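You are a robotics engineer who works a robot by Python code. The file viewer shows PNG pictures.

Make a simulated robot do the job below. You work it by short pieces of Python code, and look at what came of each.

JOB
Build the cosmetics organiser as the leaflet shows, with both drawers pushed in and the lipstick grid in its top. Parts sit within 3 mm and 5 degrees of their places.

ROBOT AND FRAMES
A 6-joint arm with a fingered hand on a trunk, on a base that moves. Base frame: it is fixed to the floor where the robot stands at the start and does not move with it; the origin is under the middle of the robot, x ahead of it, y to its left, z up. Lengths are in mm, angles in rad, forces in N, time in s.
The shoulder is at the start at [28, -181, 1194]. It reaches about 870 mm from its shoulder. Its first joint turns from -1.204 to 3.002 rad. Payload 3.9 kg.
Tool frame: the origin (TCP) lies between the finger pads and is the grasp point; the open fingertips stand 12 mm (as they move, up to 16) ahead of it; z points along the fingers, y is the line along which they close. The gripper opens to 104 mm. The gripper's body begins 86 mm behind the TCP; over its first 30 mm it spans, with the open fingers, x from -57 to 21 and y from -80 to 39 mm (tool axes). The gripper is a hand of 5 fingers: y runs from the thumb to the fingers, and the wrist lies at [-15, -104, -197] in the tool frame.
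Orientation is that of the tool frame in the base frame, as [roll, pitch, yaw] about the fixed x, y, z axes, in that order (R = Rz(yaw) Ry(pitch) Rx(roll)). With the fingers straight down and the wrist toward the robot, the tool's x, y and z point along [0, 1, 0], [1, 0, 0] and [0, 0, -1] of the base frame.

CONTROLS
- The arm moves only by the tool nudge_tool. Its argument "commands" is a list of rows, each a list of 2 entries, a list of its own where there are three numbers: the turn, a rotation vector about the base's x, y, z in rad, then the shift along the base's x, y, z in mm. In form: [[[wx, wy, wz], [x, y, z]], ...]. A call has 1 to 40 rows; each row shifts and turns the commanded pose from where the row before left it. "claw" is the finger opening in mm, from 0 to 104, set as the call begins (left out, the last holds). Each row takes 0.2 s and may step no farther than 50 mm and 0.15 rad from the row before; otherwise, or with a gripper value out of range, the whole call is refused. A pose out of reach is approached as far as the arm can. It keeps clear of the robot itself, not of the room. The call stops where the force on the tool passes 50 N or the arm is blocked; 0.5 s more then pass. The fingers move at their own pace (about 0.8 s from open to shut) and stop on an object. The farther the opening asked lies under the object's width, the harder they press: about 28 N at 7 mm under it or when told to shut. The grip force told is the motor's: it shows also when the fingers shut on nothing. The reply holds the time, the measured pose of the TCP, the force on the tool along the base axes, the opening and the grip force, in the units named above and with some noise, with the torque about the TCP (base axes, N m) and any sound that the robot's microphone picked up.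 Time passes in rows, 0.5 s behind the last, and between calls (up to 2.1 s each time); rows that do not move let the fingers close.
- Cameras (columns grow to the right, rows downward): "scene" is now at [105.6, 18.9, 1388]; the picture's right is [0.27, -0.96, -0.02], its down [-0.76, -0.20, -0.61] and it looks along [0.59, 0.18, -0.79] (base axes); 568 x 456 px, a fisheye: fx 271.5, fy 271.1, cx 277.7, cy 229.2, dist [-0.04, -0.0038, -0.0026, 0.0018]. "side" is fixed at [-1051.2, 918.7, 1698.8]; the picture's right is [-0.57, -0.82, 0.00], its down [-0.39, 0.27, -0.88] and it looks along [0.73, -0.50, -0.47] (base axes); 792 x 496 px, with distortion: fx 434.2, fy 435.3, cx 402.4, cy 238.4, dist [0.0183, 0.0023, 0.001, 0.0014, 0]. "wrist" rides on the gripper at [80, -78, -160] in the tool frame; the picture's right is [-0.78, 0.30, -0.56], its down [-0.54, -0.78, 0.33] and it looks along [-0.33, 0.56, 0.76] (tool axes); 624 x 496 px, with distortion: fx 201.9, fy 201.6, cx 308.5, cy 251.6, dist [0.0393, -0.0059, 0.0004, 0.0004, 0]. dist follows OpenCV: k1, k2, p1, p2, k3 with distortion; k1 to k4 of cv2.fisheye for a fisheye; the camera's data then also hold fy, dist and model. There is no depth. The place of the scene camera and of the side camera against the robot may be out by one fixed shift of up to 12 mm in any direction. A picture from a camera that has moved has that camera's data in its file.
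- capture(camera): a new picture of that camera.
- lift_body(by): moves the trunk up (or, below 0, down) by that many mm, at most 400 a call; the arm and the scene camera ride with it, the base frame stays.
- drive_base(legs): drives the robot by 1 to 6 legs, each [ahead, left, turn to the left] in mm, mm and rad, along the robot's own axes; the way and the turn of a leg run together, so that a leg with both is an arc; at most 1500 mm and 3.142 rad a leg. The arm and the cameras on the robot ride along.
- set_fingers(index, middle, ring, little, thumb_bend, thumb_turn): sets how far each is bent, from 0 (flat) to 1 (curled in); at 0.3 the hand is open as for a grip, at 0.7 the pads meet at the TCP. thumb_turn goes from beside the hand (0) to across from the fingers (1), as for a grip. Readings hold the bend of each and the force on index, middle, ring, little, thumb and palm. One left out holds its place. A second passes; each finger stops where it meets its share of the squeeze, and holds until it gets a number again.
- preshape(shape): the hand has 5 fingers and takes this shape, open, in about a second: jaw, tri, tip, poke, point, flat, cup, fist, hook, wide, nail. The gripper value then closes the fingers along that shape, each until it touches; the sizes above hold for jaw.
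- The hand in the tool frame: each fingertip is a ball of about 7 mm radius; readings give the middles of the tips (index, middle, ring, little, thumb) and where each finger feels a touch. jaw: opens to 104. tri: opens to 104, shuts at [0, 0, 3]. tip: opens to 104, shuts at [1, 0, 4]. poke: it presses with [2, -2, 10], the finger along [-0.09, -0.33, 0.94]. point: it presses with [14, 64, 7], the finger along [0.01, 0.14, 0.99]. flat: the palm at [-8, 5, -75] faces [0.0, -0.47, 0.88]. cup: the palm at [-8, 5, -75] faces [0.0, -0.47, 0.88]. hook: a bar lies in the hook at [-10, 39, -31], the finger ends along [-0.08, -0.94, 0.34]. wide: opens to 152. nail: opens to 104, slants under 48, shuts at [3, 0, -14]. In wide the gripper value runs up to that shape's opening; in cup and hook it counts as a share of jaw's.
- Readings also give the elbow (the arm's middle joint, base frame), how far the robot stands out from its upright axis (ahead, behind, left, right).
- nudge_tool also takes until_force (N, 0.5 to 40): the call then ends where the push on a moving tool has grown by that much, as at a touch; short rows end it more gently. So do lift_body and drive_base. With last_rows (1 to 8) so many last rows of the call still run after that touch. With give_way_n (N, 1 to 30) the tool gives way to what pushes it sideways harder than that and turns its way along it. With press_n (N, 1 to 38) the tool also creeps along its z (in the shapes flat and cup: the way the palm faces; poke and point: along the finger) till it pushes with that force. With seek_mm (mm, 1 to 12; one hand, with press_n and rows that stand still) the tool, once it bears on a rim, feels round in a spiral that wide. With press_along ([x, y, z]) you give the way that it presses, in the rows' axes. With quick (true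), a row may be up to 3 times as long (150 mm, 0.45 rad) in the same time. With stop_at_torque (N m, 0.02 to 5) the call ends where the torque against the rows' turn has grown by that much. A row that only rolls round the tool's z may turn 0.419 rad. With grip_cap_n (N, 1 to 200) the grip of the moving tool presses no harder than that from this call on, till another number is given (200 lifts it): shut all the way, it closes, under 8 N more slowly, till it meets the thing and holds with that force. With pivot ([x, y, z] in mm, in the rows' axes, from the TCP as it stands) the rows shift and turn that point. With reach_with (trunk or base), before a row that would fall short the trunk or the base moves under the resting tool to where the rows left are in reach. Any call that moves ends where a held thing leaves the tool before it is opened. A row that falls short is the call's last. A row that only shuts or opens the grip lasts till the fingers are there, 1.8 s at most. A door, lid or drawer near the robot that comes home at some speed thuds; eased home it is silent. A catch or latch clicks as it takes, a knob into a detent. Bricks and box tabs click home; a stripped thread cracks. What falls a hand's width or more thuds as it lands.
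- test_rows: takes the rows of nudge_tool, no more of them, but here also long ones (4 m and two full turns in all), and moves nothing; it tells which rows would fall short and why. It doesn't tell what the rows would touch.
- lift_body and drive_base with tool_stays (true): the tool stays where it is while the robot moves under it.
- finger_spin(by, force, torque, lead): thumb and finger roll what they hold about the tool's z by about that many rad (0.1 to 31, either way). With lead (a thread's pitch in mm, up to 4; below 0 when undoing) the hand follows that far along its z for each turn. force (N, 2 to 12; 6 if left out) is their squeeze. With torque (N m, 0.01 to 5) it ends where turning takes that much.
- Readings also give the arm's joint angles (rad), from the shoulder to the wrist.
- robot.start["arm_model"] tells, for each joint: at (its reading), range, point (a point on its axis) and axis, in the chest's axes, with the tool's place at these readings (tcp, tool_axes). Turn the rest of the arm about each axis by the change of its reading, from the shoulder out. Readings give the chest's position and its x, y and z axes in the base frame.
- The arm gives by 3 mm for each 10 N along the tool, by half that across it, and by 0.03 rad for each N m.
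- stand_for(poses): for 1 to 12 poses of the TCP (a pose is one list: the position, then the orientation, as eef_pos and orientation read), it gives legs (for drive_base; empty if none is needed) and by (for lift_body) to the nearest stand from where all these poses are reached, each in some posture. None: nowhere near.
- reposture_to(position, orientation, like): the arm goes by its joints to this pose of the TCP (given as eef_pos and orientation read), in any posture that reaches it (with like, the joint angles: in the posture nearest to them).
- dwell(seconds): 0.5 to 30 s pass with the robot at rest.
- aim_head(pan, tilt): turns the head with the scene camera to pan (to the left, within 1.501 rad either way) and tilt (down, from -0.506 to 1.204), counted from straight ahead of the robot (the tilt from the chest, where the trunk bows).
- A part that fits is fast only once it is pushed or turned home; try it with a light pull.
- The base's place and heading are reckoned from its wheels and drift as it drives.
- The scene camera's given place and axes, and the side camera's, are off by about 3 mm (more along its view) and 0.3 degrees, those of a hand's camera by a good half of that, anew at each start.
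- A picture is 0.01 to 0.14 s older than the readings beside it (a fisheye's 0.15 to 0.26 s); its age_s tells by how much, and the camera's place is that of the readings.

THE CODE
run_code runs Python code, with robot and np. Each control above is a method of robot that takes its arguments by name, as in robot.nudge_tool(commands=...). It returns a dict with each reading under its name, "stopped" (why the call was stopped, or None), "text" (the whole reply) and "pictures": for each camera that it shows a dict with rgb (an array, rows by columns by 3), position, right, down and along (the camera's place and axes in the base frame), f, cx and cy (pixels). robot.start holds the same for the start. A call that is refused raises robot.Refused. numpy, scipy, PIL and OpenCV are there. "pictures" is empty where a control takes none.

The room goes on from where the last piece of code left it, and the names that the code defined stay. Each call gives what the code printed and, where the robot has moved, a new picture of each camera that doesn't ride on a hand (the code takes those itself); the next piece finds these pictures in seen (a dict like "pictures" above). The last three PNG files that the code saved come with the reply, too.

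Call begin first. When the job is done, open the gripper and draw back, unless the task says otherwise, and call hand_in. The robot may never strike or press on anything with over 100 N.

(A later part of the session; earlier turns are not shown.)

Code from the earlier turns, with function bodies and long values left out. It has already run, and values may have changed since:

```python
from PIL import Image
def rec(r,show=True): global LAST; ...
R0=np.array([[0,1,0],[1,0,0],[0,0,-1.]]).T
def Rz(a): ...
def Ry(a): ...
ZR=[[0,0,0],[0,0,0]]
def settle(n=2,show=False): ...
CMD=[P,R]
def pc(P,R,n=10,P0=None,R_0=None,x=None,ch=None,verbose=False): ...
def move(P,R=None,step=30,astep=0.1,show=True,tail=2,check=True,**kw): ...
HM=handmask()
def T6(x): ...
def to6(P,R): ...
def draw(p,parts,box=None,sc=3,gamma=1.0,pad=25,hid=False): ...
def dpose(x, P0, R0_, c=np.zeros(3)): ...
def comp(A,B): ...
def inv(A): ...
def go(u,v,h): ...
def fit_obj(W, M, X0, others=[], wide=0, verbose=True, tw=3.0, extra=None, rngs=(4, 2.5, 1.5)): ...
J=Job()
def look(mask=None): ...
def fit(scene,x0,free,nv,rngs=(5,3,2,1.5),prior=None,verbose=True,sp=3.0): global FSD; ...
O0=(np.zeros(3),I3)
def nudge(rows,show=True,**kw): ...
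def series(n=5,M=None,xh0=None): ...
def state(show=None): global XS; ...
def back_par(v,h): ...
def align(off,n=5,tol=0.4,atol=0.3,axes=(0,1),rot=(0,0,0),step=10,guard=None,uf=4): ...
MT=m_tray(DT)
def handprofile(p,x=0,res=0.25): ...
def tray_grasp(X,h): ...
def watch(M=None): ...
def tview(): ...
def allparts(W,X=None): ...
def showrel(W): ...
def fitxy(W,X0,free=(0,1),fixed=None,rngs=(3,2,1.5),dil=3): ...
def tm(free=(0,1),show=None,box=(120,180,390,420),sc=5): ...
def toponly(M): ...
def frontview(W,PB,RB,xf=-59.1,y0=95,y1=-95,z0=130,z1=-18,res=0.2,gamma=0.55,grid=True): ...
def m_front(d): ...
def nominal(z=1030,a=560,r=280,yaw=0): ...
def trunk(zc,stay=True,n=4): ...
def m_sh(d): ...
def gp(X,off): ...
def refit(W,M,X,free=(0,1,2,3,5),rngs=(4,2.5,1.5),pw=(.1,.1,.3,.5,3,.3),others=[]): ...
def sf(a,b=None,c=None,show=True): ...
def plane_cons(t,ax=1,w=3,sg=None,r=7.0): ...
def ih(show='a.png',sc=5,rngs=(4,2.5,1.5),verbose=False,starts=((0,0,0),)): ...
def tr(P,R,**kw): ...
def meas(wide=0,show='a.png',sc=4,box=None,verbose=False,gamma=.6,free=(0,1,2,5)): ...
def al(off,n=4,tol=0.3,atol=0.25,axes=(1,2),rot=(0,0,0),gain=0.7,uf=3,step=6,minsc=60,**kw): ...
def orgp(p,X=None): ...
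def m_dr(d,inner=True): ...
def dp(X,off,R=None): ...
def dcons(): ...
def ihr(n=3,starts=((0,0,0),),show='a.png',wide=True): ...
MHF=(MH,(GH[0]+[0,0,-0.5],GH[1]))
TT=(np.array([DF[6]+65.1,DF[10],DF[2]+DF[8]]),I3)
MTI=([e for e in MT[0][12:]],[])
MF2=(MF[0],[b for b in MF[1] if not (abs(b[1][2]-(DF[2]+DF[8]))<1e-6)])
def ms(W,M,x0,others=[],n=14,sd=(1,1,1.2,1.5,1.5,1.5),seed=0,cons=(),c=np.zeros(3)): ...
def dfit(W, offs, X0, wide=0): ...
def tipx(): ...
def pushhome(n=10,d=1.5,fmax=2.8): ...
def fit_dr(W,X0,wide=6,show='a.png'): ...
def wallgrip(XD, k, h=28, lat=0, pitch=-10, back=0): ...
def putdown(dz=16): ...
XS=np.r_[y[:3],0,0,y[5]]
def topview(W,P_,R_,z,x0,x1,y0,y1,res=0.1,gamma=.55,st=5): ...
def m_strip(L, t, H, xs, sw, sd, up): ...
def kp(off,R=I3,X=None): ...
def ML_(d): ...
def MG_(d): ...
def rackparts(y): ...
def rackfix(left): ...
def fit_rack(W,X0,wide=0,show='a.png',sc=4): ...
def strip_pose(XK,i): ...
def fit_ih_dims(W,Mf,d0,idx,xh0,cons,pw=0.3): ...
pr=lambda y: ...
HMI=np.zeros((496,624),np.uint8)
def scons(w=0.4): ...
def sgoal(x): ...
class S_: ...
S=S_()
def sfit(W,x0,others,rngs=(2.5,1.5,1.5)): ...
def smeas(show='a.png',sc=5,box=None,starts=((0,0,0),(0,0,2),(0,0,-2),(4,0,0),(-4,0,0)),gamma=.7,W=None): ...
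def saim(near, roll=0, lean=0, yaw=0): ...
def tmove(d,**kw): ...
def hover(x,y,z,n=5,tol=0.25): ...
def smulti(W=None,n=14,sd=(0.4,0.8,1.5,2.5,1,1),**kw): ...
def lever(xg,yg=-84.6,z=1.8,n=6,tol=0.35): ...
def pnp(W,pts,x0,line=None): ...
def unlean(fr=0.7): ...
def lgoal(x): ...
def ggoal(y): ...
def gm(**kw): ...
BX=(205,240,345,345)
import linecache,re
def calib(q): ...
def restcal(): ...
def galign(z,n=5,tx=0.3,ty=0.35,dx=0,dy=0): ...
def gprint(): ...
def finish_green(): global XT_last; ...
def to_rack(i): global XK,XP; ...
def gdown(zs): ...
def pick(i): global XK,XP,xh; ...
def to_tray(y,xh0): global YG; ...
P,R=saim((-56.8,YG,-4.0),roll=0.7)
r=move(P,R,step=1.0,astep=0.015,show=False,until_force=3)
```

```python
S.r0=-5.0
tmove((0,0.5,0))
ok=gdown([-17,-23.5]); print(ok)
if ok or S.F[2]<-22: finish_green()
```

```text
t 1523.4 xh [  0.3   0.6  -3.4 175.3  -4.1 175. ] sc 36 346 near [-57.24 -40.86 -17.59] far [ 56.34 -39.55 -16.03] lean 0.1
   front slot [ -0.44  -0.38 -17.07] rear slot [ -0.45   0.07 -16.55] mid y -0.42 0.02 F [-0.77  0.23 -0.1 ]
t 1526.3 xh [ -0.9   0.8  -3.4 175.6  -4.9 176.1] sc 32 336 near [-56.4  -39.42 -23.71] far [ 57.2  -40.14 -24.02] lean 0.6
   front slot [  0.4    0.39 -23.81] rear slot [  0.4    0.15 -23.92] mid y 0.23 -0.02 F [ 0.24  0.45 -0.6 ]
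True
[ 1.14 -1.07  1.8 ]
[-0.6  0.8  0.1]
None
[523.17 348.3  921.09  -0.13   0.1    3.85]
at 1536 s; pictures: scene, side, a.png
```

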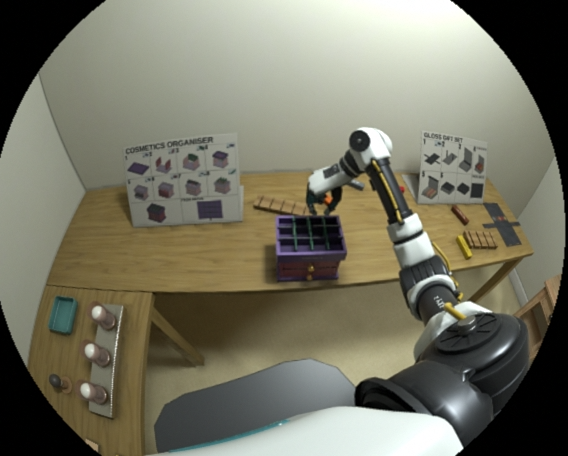

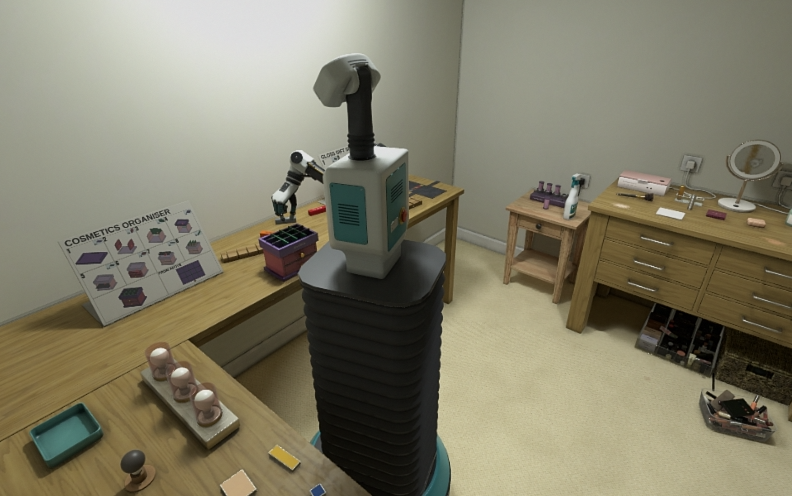

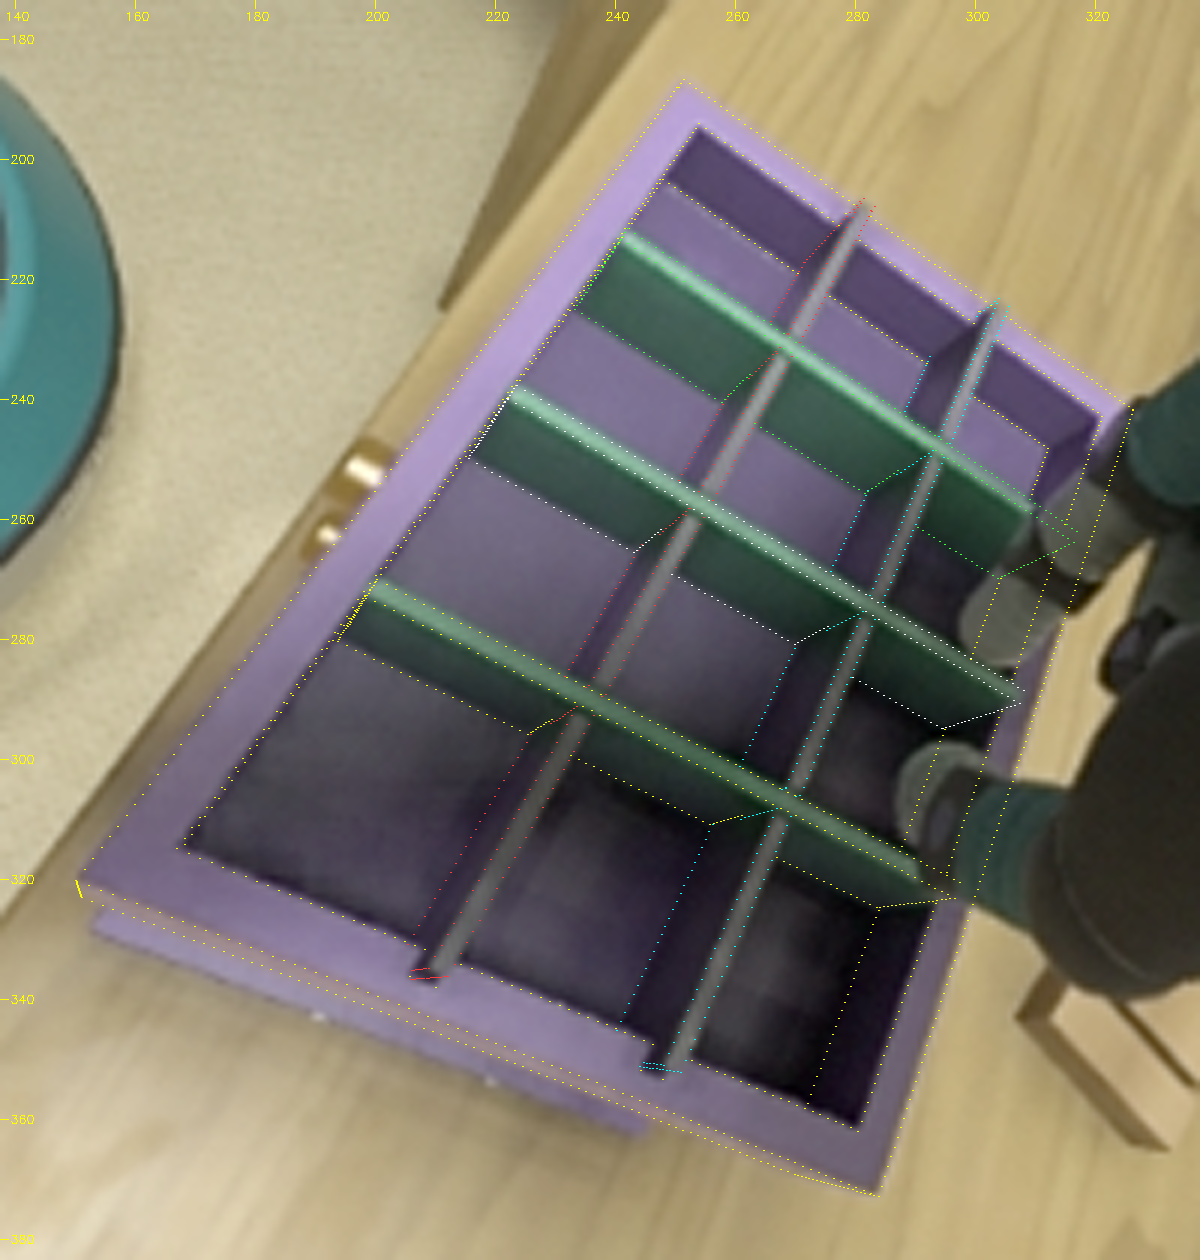

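```python
def resid(W):
    J.X=fit(lambda x,k:(W,[(*m,*comp(T6(x),o)) for m,o in J.fixed]),J.X,range(6),1,rngs=(3,2,1.5),prior=lambda y:np.r_[0*y[:3],y[3:5]*8,0],sp=2,verbose=False); print(J.X)
    ps=[(*m,*comp(T6(J.X),o)) for m,o in J.fixed]
    for j in range(1,6):
        m,o=J.fixed[j]
        def f(x,k):
            q=(*m,*comp(T6(J.X),dpose(x,*o,o[0]))); return W,[q]+[([],*p[1:]) for i,p in enumerate(ps) if i!=j]
        print(j,fit(f,np.zeros(6),range(6),1,rngs=(2,1.5),sp=1.5,verbose=False,prior=lambda x:x*0.4).round(1))
resid(look(HM|HMI))
print(XS)
```

```text
[523.17 348.3  921.11  -0.13   0.1    3.84]
1 [-0.  -0.9  0.4  0.2 -0.1  0.2]
2 [ 0.3 -1.2 -0.9  1.8 -0.   0.3]
3 [-0.6 -1.4  1.2  0.1  0.6  0.3]
4 [-0.7 -0.2  0.5  0.4  0.4  0.1]
5 [-0.8 -0.   0.1  0.2  0.3 -0.3]
[519.13 345.77 792.97   0.     0.     3.12]
at 1536 s; pictures: none, as the robot has not moved
```

```python
P=CMD[0].copy(); P[2]=1010; move(P,show=False,step=15)
move(*nominal(1010,a=560,r=250,yaw=10),show=False); go(-190,440,12)
Pt,Rt=T6(J.X)
P=Pt+Rt@[-150,-20,60]; R=Rz(J.X[5])@R0; print(pc(P,R),P); move(P,R,show=False,step=20)
P=Pt+Rt@[-170,-50,-55]; R=Rz(J.X[5])@Ry(-25)@R0; print(pc(P,R),P)
r=move(P,R,show=False,step=15,until_force=4); print(r['stopped']); settle(2)
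W=look(HM|HMI); Wf=W
Image.fromarray(W['rgb']).resize((1248,992),Image.LANCZOS).save('b.png')
```

```text
t 1542.4 P [ 408.9  315.5 1010.7] rpy [ 0.2  0.1 22.8] F [-0.7 -0.7 -0.1] M [ 0.01  0.02 -0.03] gap 17.2 gf 0.1 stop 
base [-191.6  442.5   12.4]
{'err': 0.14, 'mar': 0.33, 'sv': 118.69, 'ez': 999.67, 'x': array([ 0.43, -0.  ,  1.86, -0.09, -1.64,  0.11]), 'elbow': array([  18.,  303., 1000.])} [374.94 318.45 981.42]
{'err': 0.01, 'mar': 0.41, 'sv': 108.1, 'ez': 958.27, 'x': array([-0.05,  0.06,  1.83, -0.17, -0.7 ,  0.25]), 'elbow': array([-126.,  251.,  958.])} [356.81 286.9  866.53]
None
at 1551 s; pictures: scene, side, b.png
```

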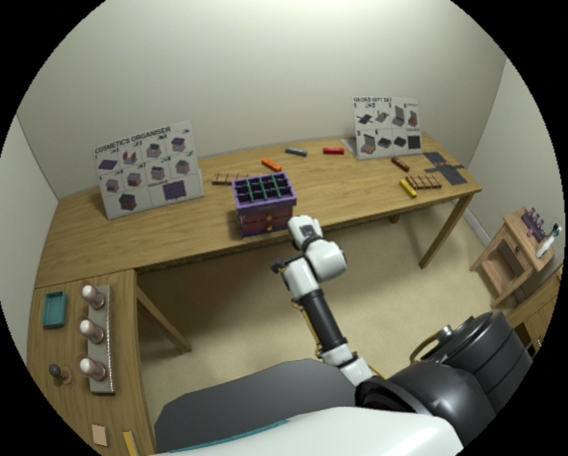

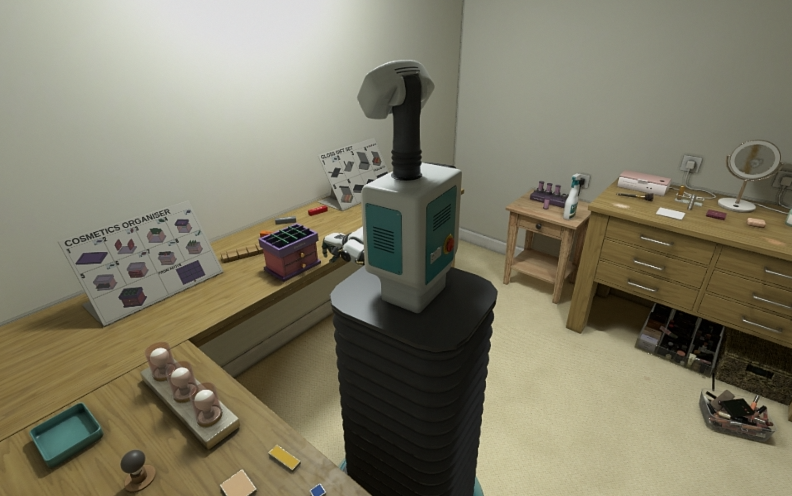

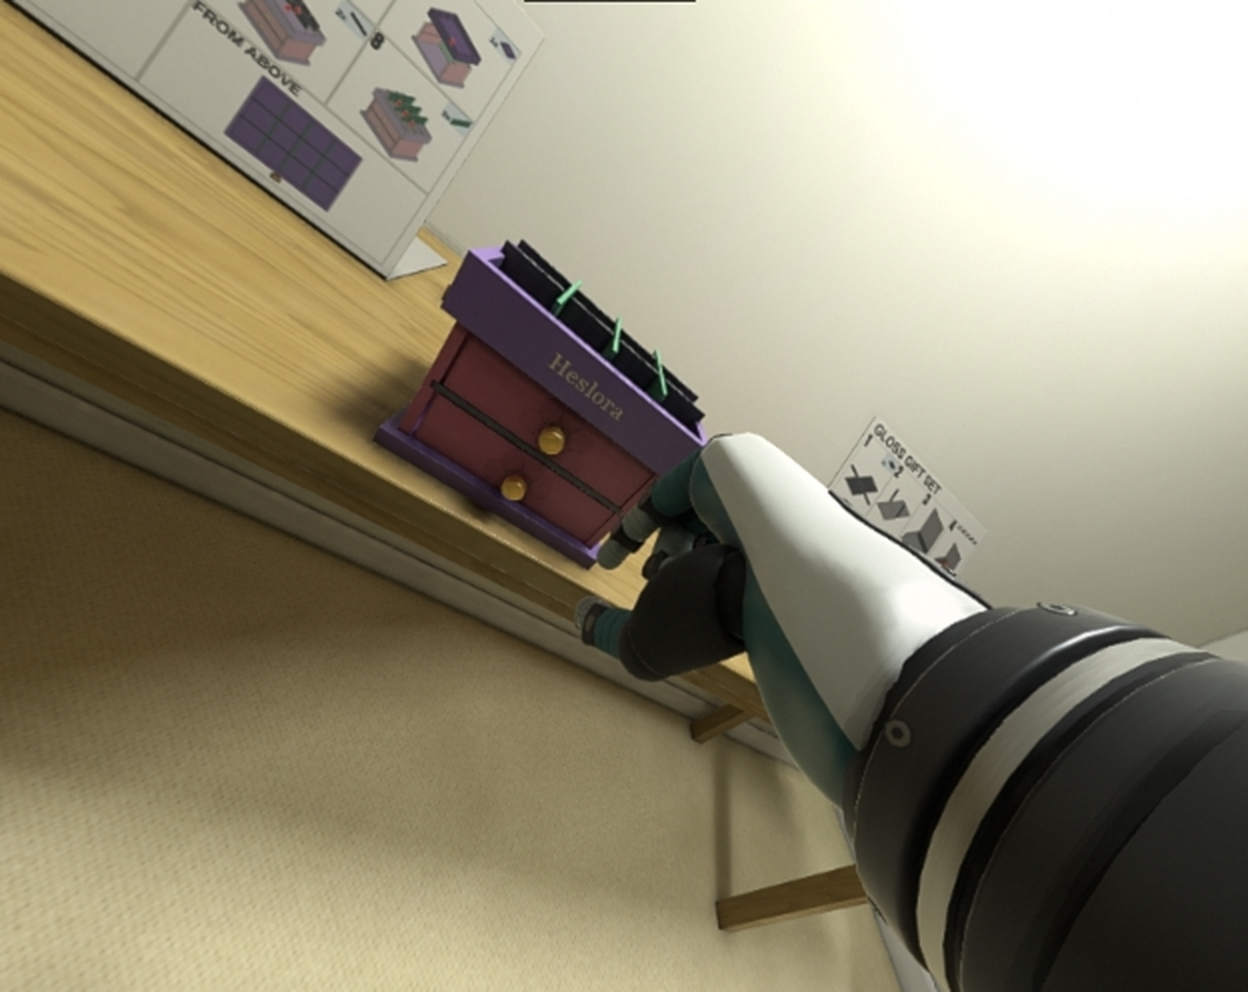

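```python
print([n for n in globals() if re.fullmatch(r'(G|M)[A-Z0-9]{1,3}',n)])
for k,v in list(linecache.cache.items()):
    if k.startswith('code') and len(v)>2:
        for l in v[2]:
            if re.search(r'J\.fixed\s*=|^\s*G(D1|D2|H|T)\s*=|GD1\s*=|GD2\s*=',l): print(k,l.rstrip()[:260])
Image.fromarray(draw(Wf,[],box=(175,105,375,300),sc=7,gamma=.6)).save('a.png')
```

```text
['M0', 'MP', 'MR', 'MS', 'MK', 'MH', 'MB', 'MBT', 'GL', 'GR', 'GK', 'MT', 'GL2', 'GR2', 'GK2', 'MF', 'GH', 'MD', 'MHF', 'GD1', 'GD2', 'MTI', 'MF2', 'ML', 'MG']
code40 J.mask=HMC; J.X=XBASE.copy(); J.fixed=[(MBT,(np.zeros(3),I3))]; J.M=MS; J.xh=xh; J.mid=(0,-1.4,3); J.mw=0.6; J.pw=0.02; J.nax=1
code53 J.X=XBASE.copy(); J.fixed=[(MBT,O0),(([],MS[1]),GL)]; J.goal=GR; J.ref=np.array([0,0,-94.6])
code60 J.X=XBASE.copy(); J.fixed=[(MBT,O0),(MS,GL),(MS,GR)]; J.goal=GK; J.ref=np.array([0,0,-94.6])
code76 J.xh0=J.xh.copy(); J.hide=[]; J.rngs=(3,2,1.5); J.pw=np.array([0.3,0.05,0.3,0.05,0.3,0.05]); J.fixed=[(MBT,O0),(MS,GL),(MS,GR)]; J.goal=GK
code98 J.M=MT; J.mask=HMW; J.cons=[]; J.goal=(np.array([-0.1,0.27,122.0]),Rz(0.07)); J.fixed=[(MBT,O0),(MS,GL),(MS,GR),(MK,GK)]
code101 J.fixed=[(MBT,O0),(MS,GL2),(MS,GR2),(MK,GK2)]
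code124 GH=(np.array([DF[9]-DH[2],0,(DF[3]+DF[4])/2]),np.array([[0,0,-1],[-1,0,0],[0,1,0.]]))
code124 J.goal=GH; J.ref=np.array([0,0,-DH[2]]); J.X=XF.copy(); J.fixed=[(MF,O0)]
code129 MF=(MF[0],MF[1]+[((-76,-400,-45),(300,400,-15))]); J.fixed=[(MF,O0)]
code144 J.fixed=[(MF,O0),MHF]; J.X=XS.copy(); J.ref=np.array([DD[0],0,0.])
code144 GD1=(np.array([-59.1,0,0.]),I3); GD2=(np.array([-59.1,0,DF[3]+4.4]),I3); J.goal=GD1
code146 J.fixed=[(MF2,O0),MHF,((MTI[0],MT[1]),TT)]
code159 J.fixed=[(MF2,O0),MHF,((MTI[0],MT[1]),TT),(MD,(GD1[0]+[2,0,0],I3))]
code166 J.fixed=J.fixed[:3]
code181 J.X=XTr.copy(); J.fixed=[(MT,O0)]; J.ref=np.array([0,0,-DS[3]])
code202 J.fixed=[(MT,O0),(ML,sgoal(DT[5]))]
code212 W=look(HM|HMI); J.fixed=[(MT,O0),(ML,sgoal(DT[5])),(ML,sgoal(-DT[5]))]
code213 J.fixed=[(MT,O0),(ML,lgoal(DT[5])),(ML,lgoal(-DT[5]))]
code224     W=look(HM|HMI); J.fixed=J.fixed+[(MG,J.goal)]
at 1551 s; pictures: a.png
```

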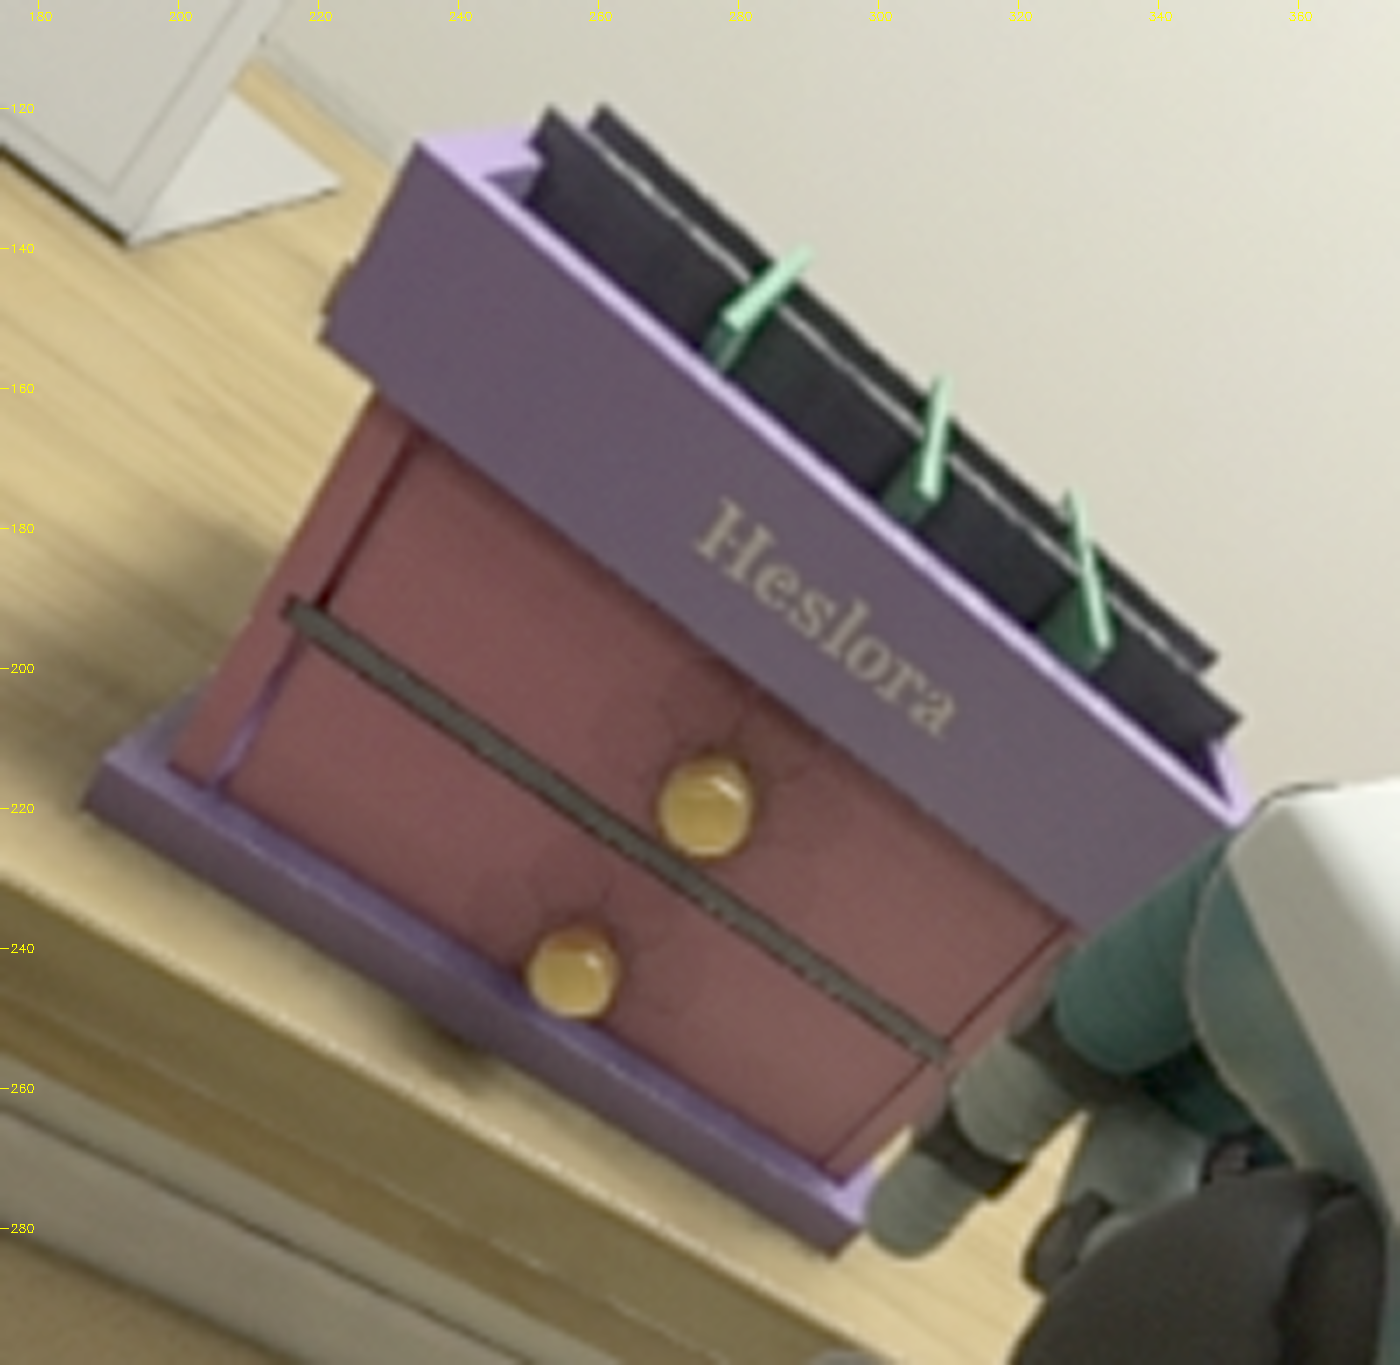

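```python
GRID=J.fixed; XTf=J.X.copy()
Pt,Rt=T6(XTf)
r=move(Pt+Rt@[-150,-40,40],Rz(XTf[5])@R0,show=False,step=15,until_force=4); print(r['stopped'])
r=move(Pt+Rt@[-95,-60,35],Rz(XTf[5])@R0,show=False,step=10,until_force=4); print(r['stopped']); settle(2)
W=look(HM|HMI); XTf=fit_obj(W,GRID,XTf,wide=15,tw=20,verbose=False); print(XTf)
J.fixed=[(MF2,O0),MHF,((MTI[0],MT[1]),TT)]
X0=to6(*comp(T6(XTf),inv(TT))); print(X0)
y=dfit(W,[[1.8,0,0],[1.8,0,0]],X0)
Image.fromarray(draw(W,[],box=(170,130,370,330),sc=6,gamma=.6)).save('b.png')
```

```text
None
None
[520.27 349.81 918.68   0.     0.     3.67]
[520.07 349.42 794.48   0.     0.     3.67]
n 1371 med 0.19 per [(688, 0.17), (137, 0.6), (337, 0.17), (121, 0.21), (88, 0.06)]
[519.9  349.77 794.4    0.1    0.06   3.85   2.79  -0.55  -0.62   2.13   0.06   0.09] [0.21 0.55 0.24 0.13 0.26 0.16]
at 1560 s; pictures: scene, side, a.png, b.png
```

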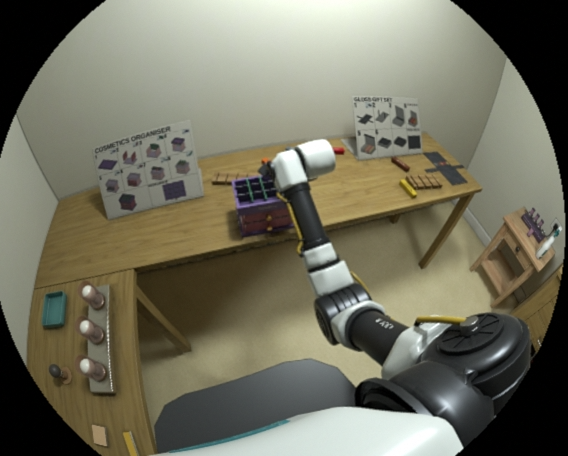

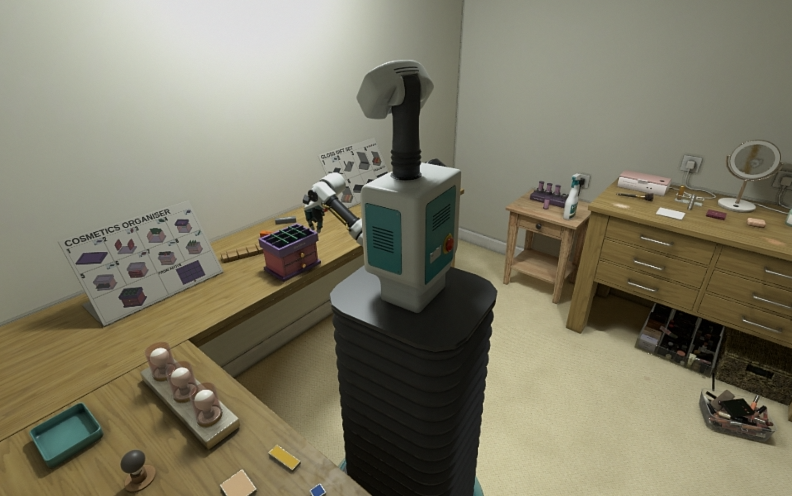

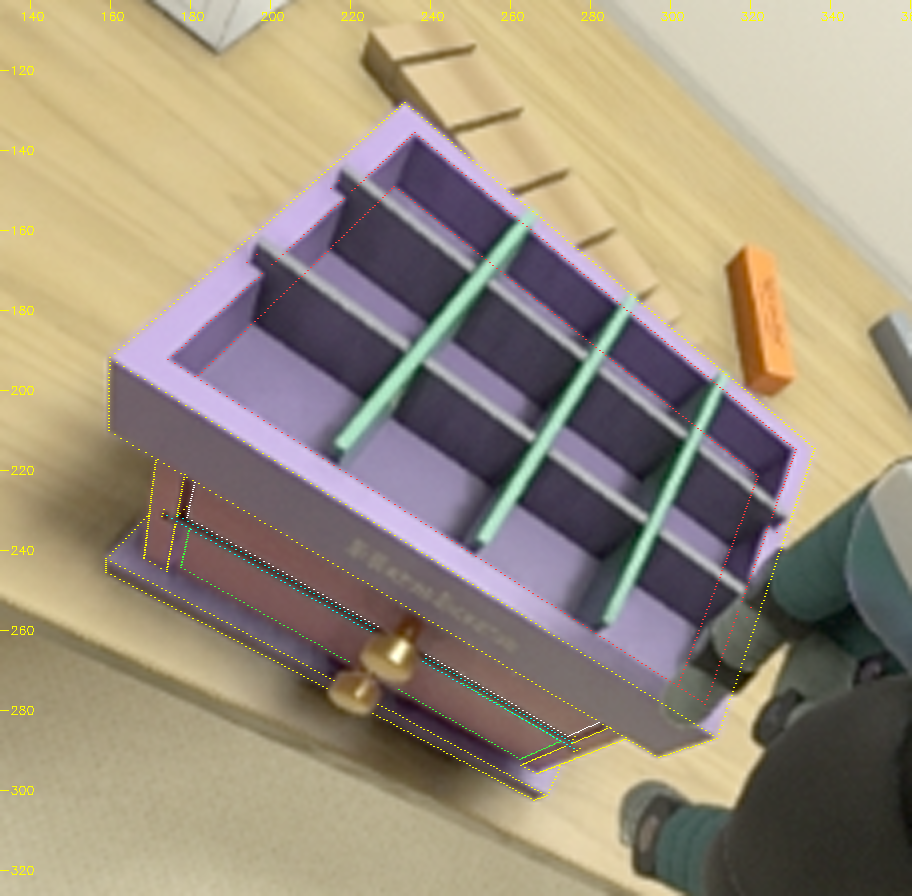

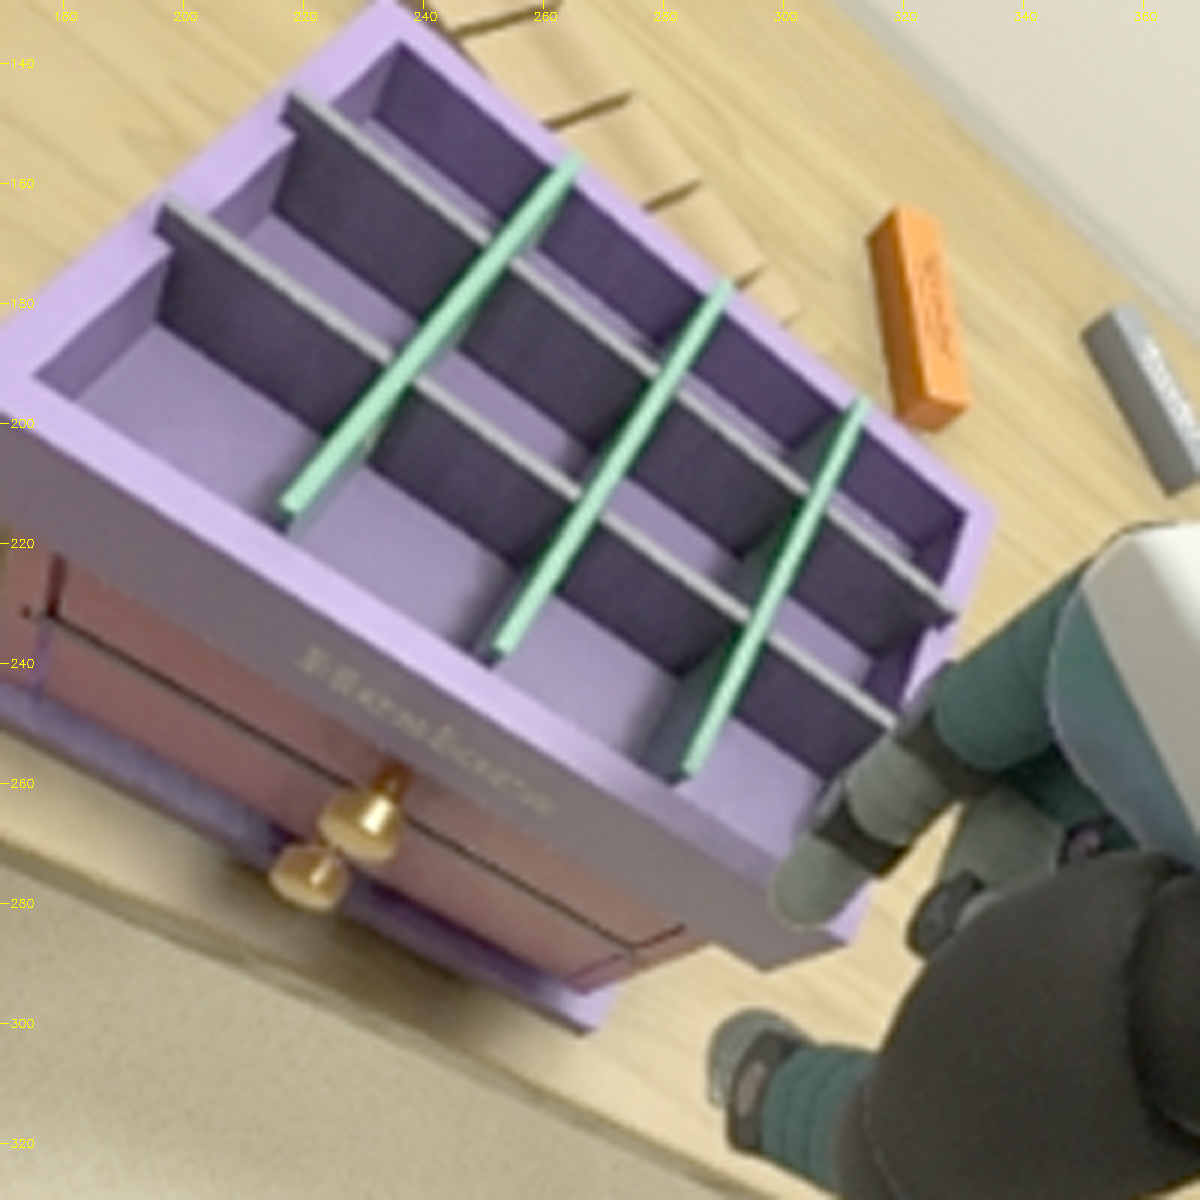

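```python
P=CMD[0].copy(); P[2]=1030; move(P,show=False,step=15)
move(*nominal(1040,a=500,r=280,yaw=0),show=False,claw=80)
r=rec(robot.preshape(shape='jaw'),False); settle(2)
r=nudge([ZR]*3,True,claw=100,grip_cap_n=200)
a=robot.start['pictures']['side']['rgb']; b=robot.capture(camera='side')['pictures']['side']['rgb']
crop=lambda im: np.array(Image.fromarray(im[120:496,0:480]).resize((960,752),Image.LANCZOS))
Image.fromarray(np.hstack([crop(a),crop(b)])).save('a.png')
```

```text
t 1564.8 P [ 360.   277.9 1040. ] rpy [-0.1  0.  11.9] F [ 0.2  0.2 -0.6] M [-0.02 -0.    0.01] gap 98.0 gf 0.0 stop
at 1565 s; pictures: scene, side, a.png
```

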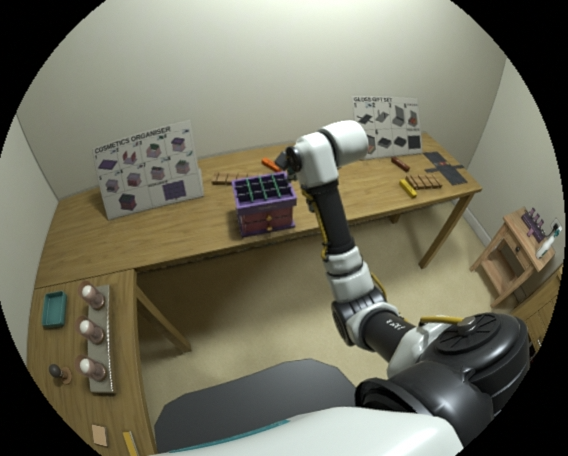

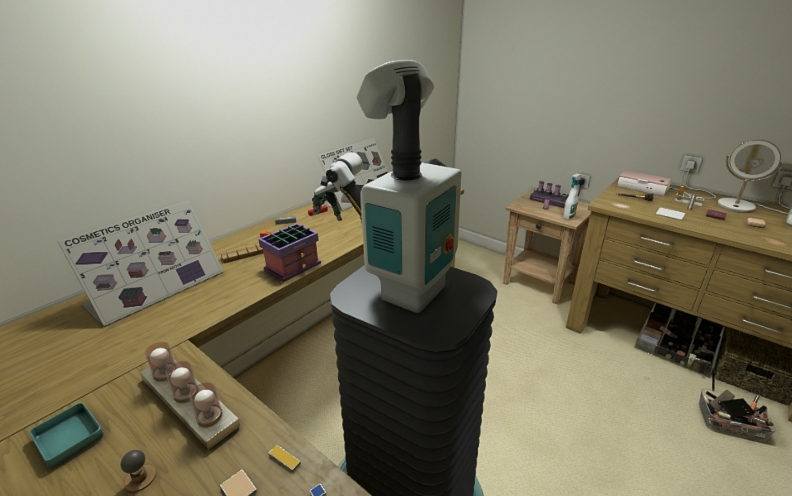

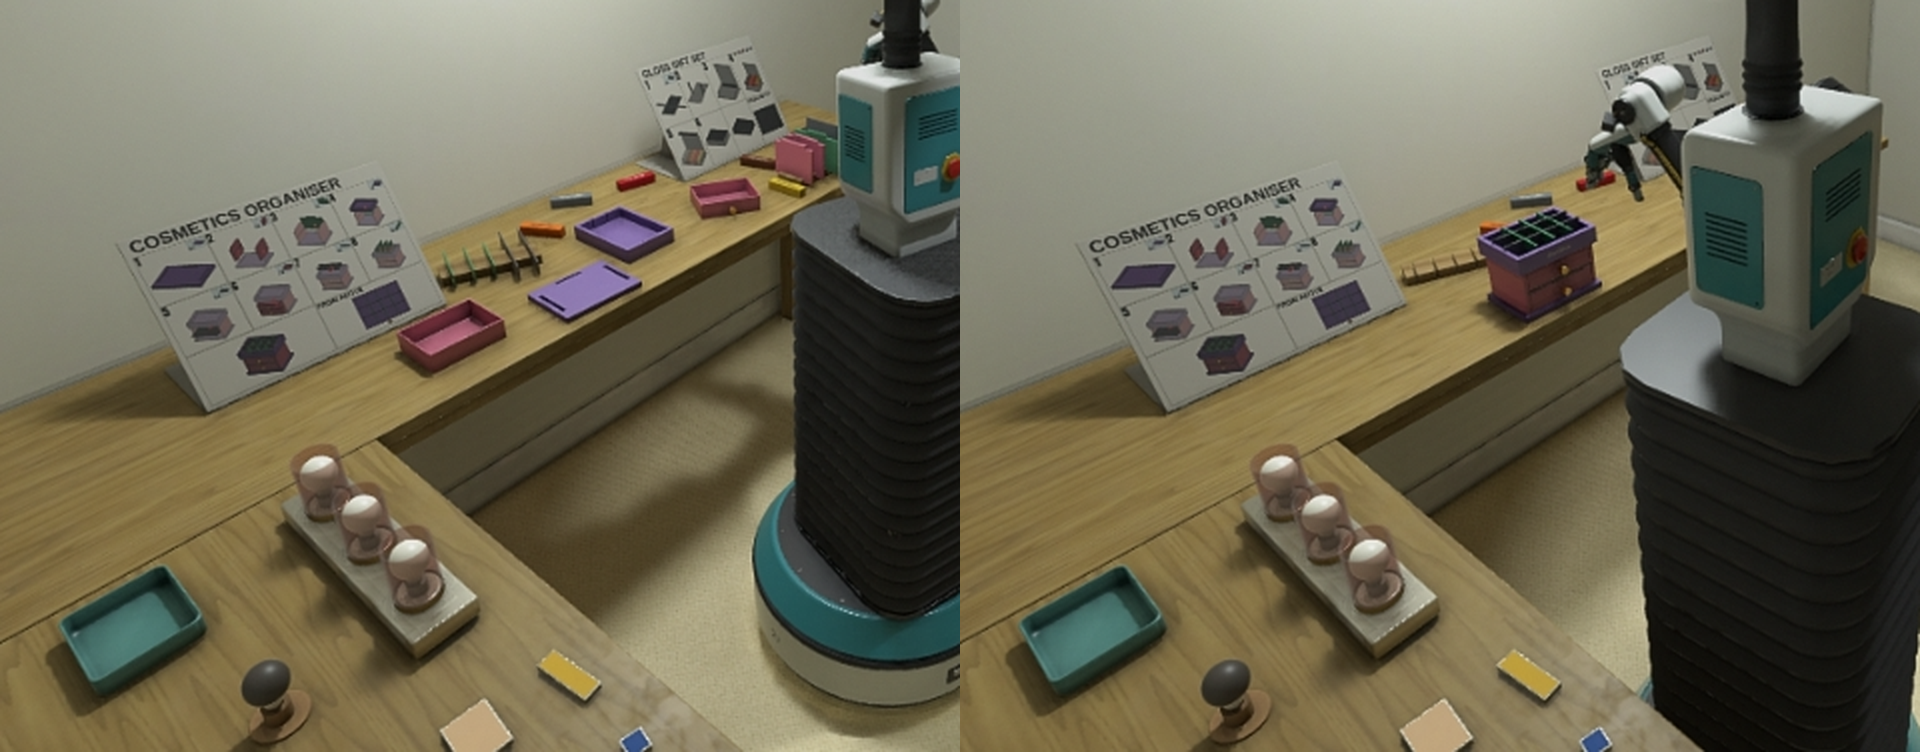

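Request:
hand_in()

```text
Handed in.
```

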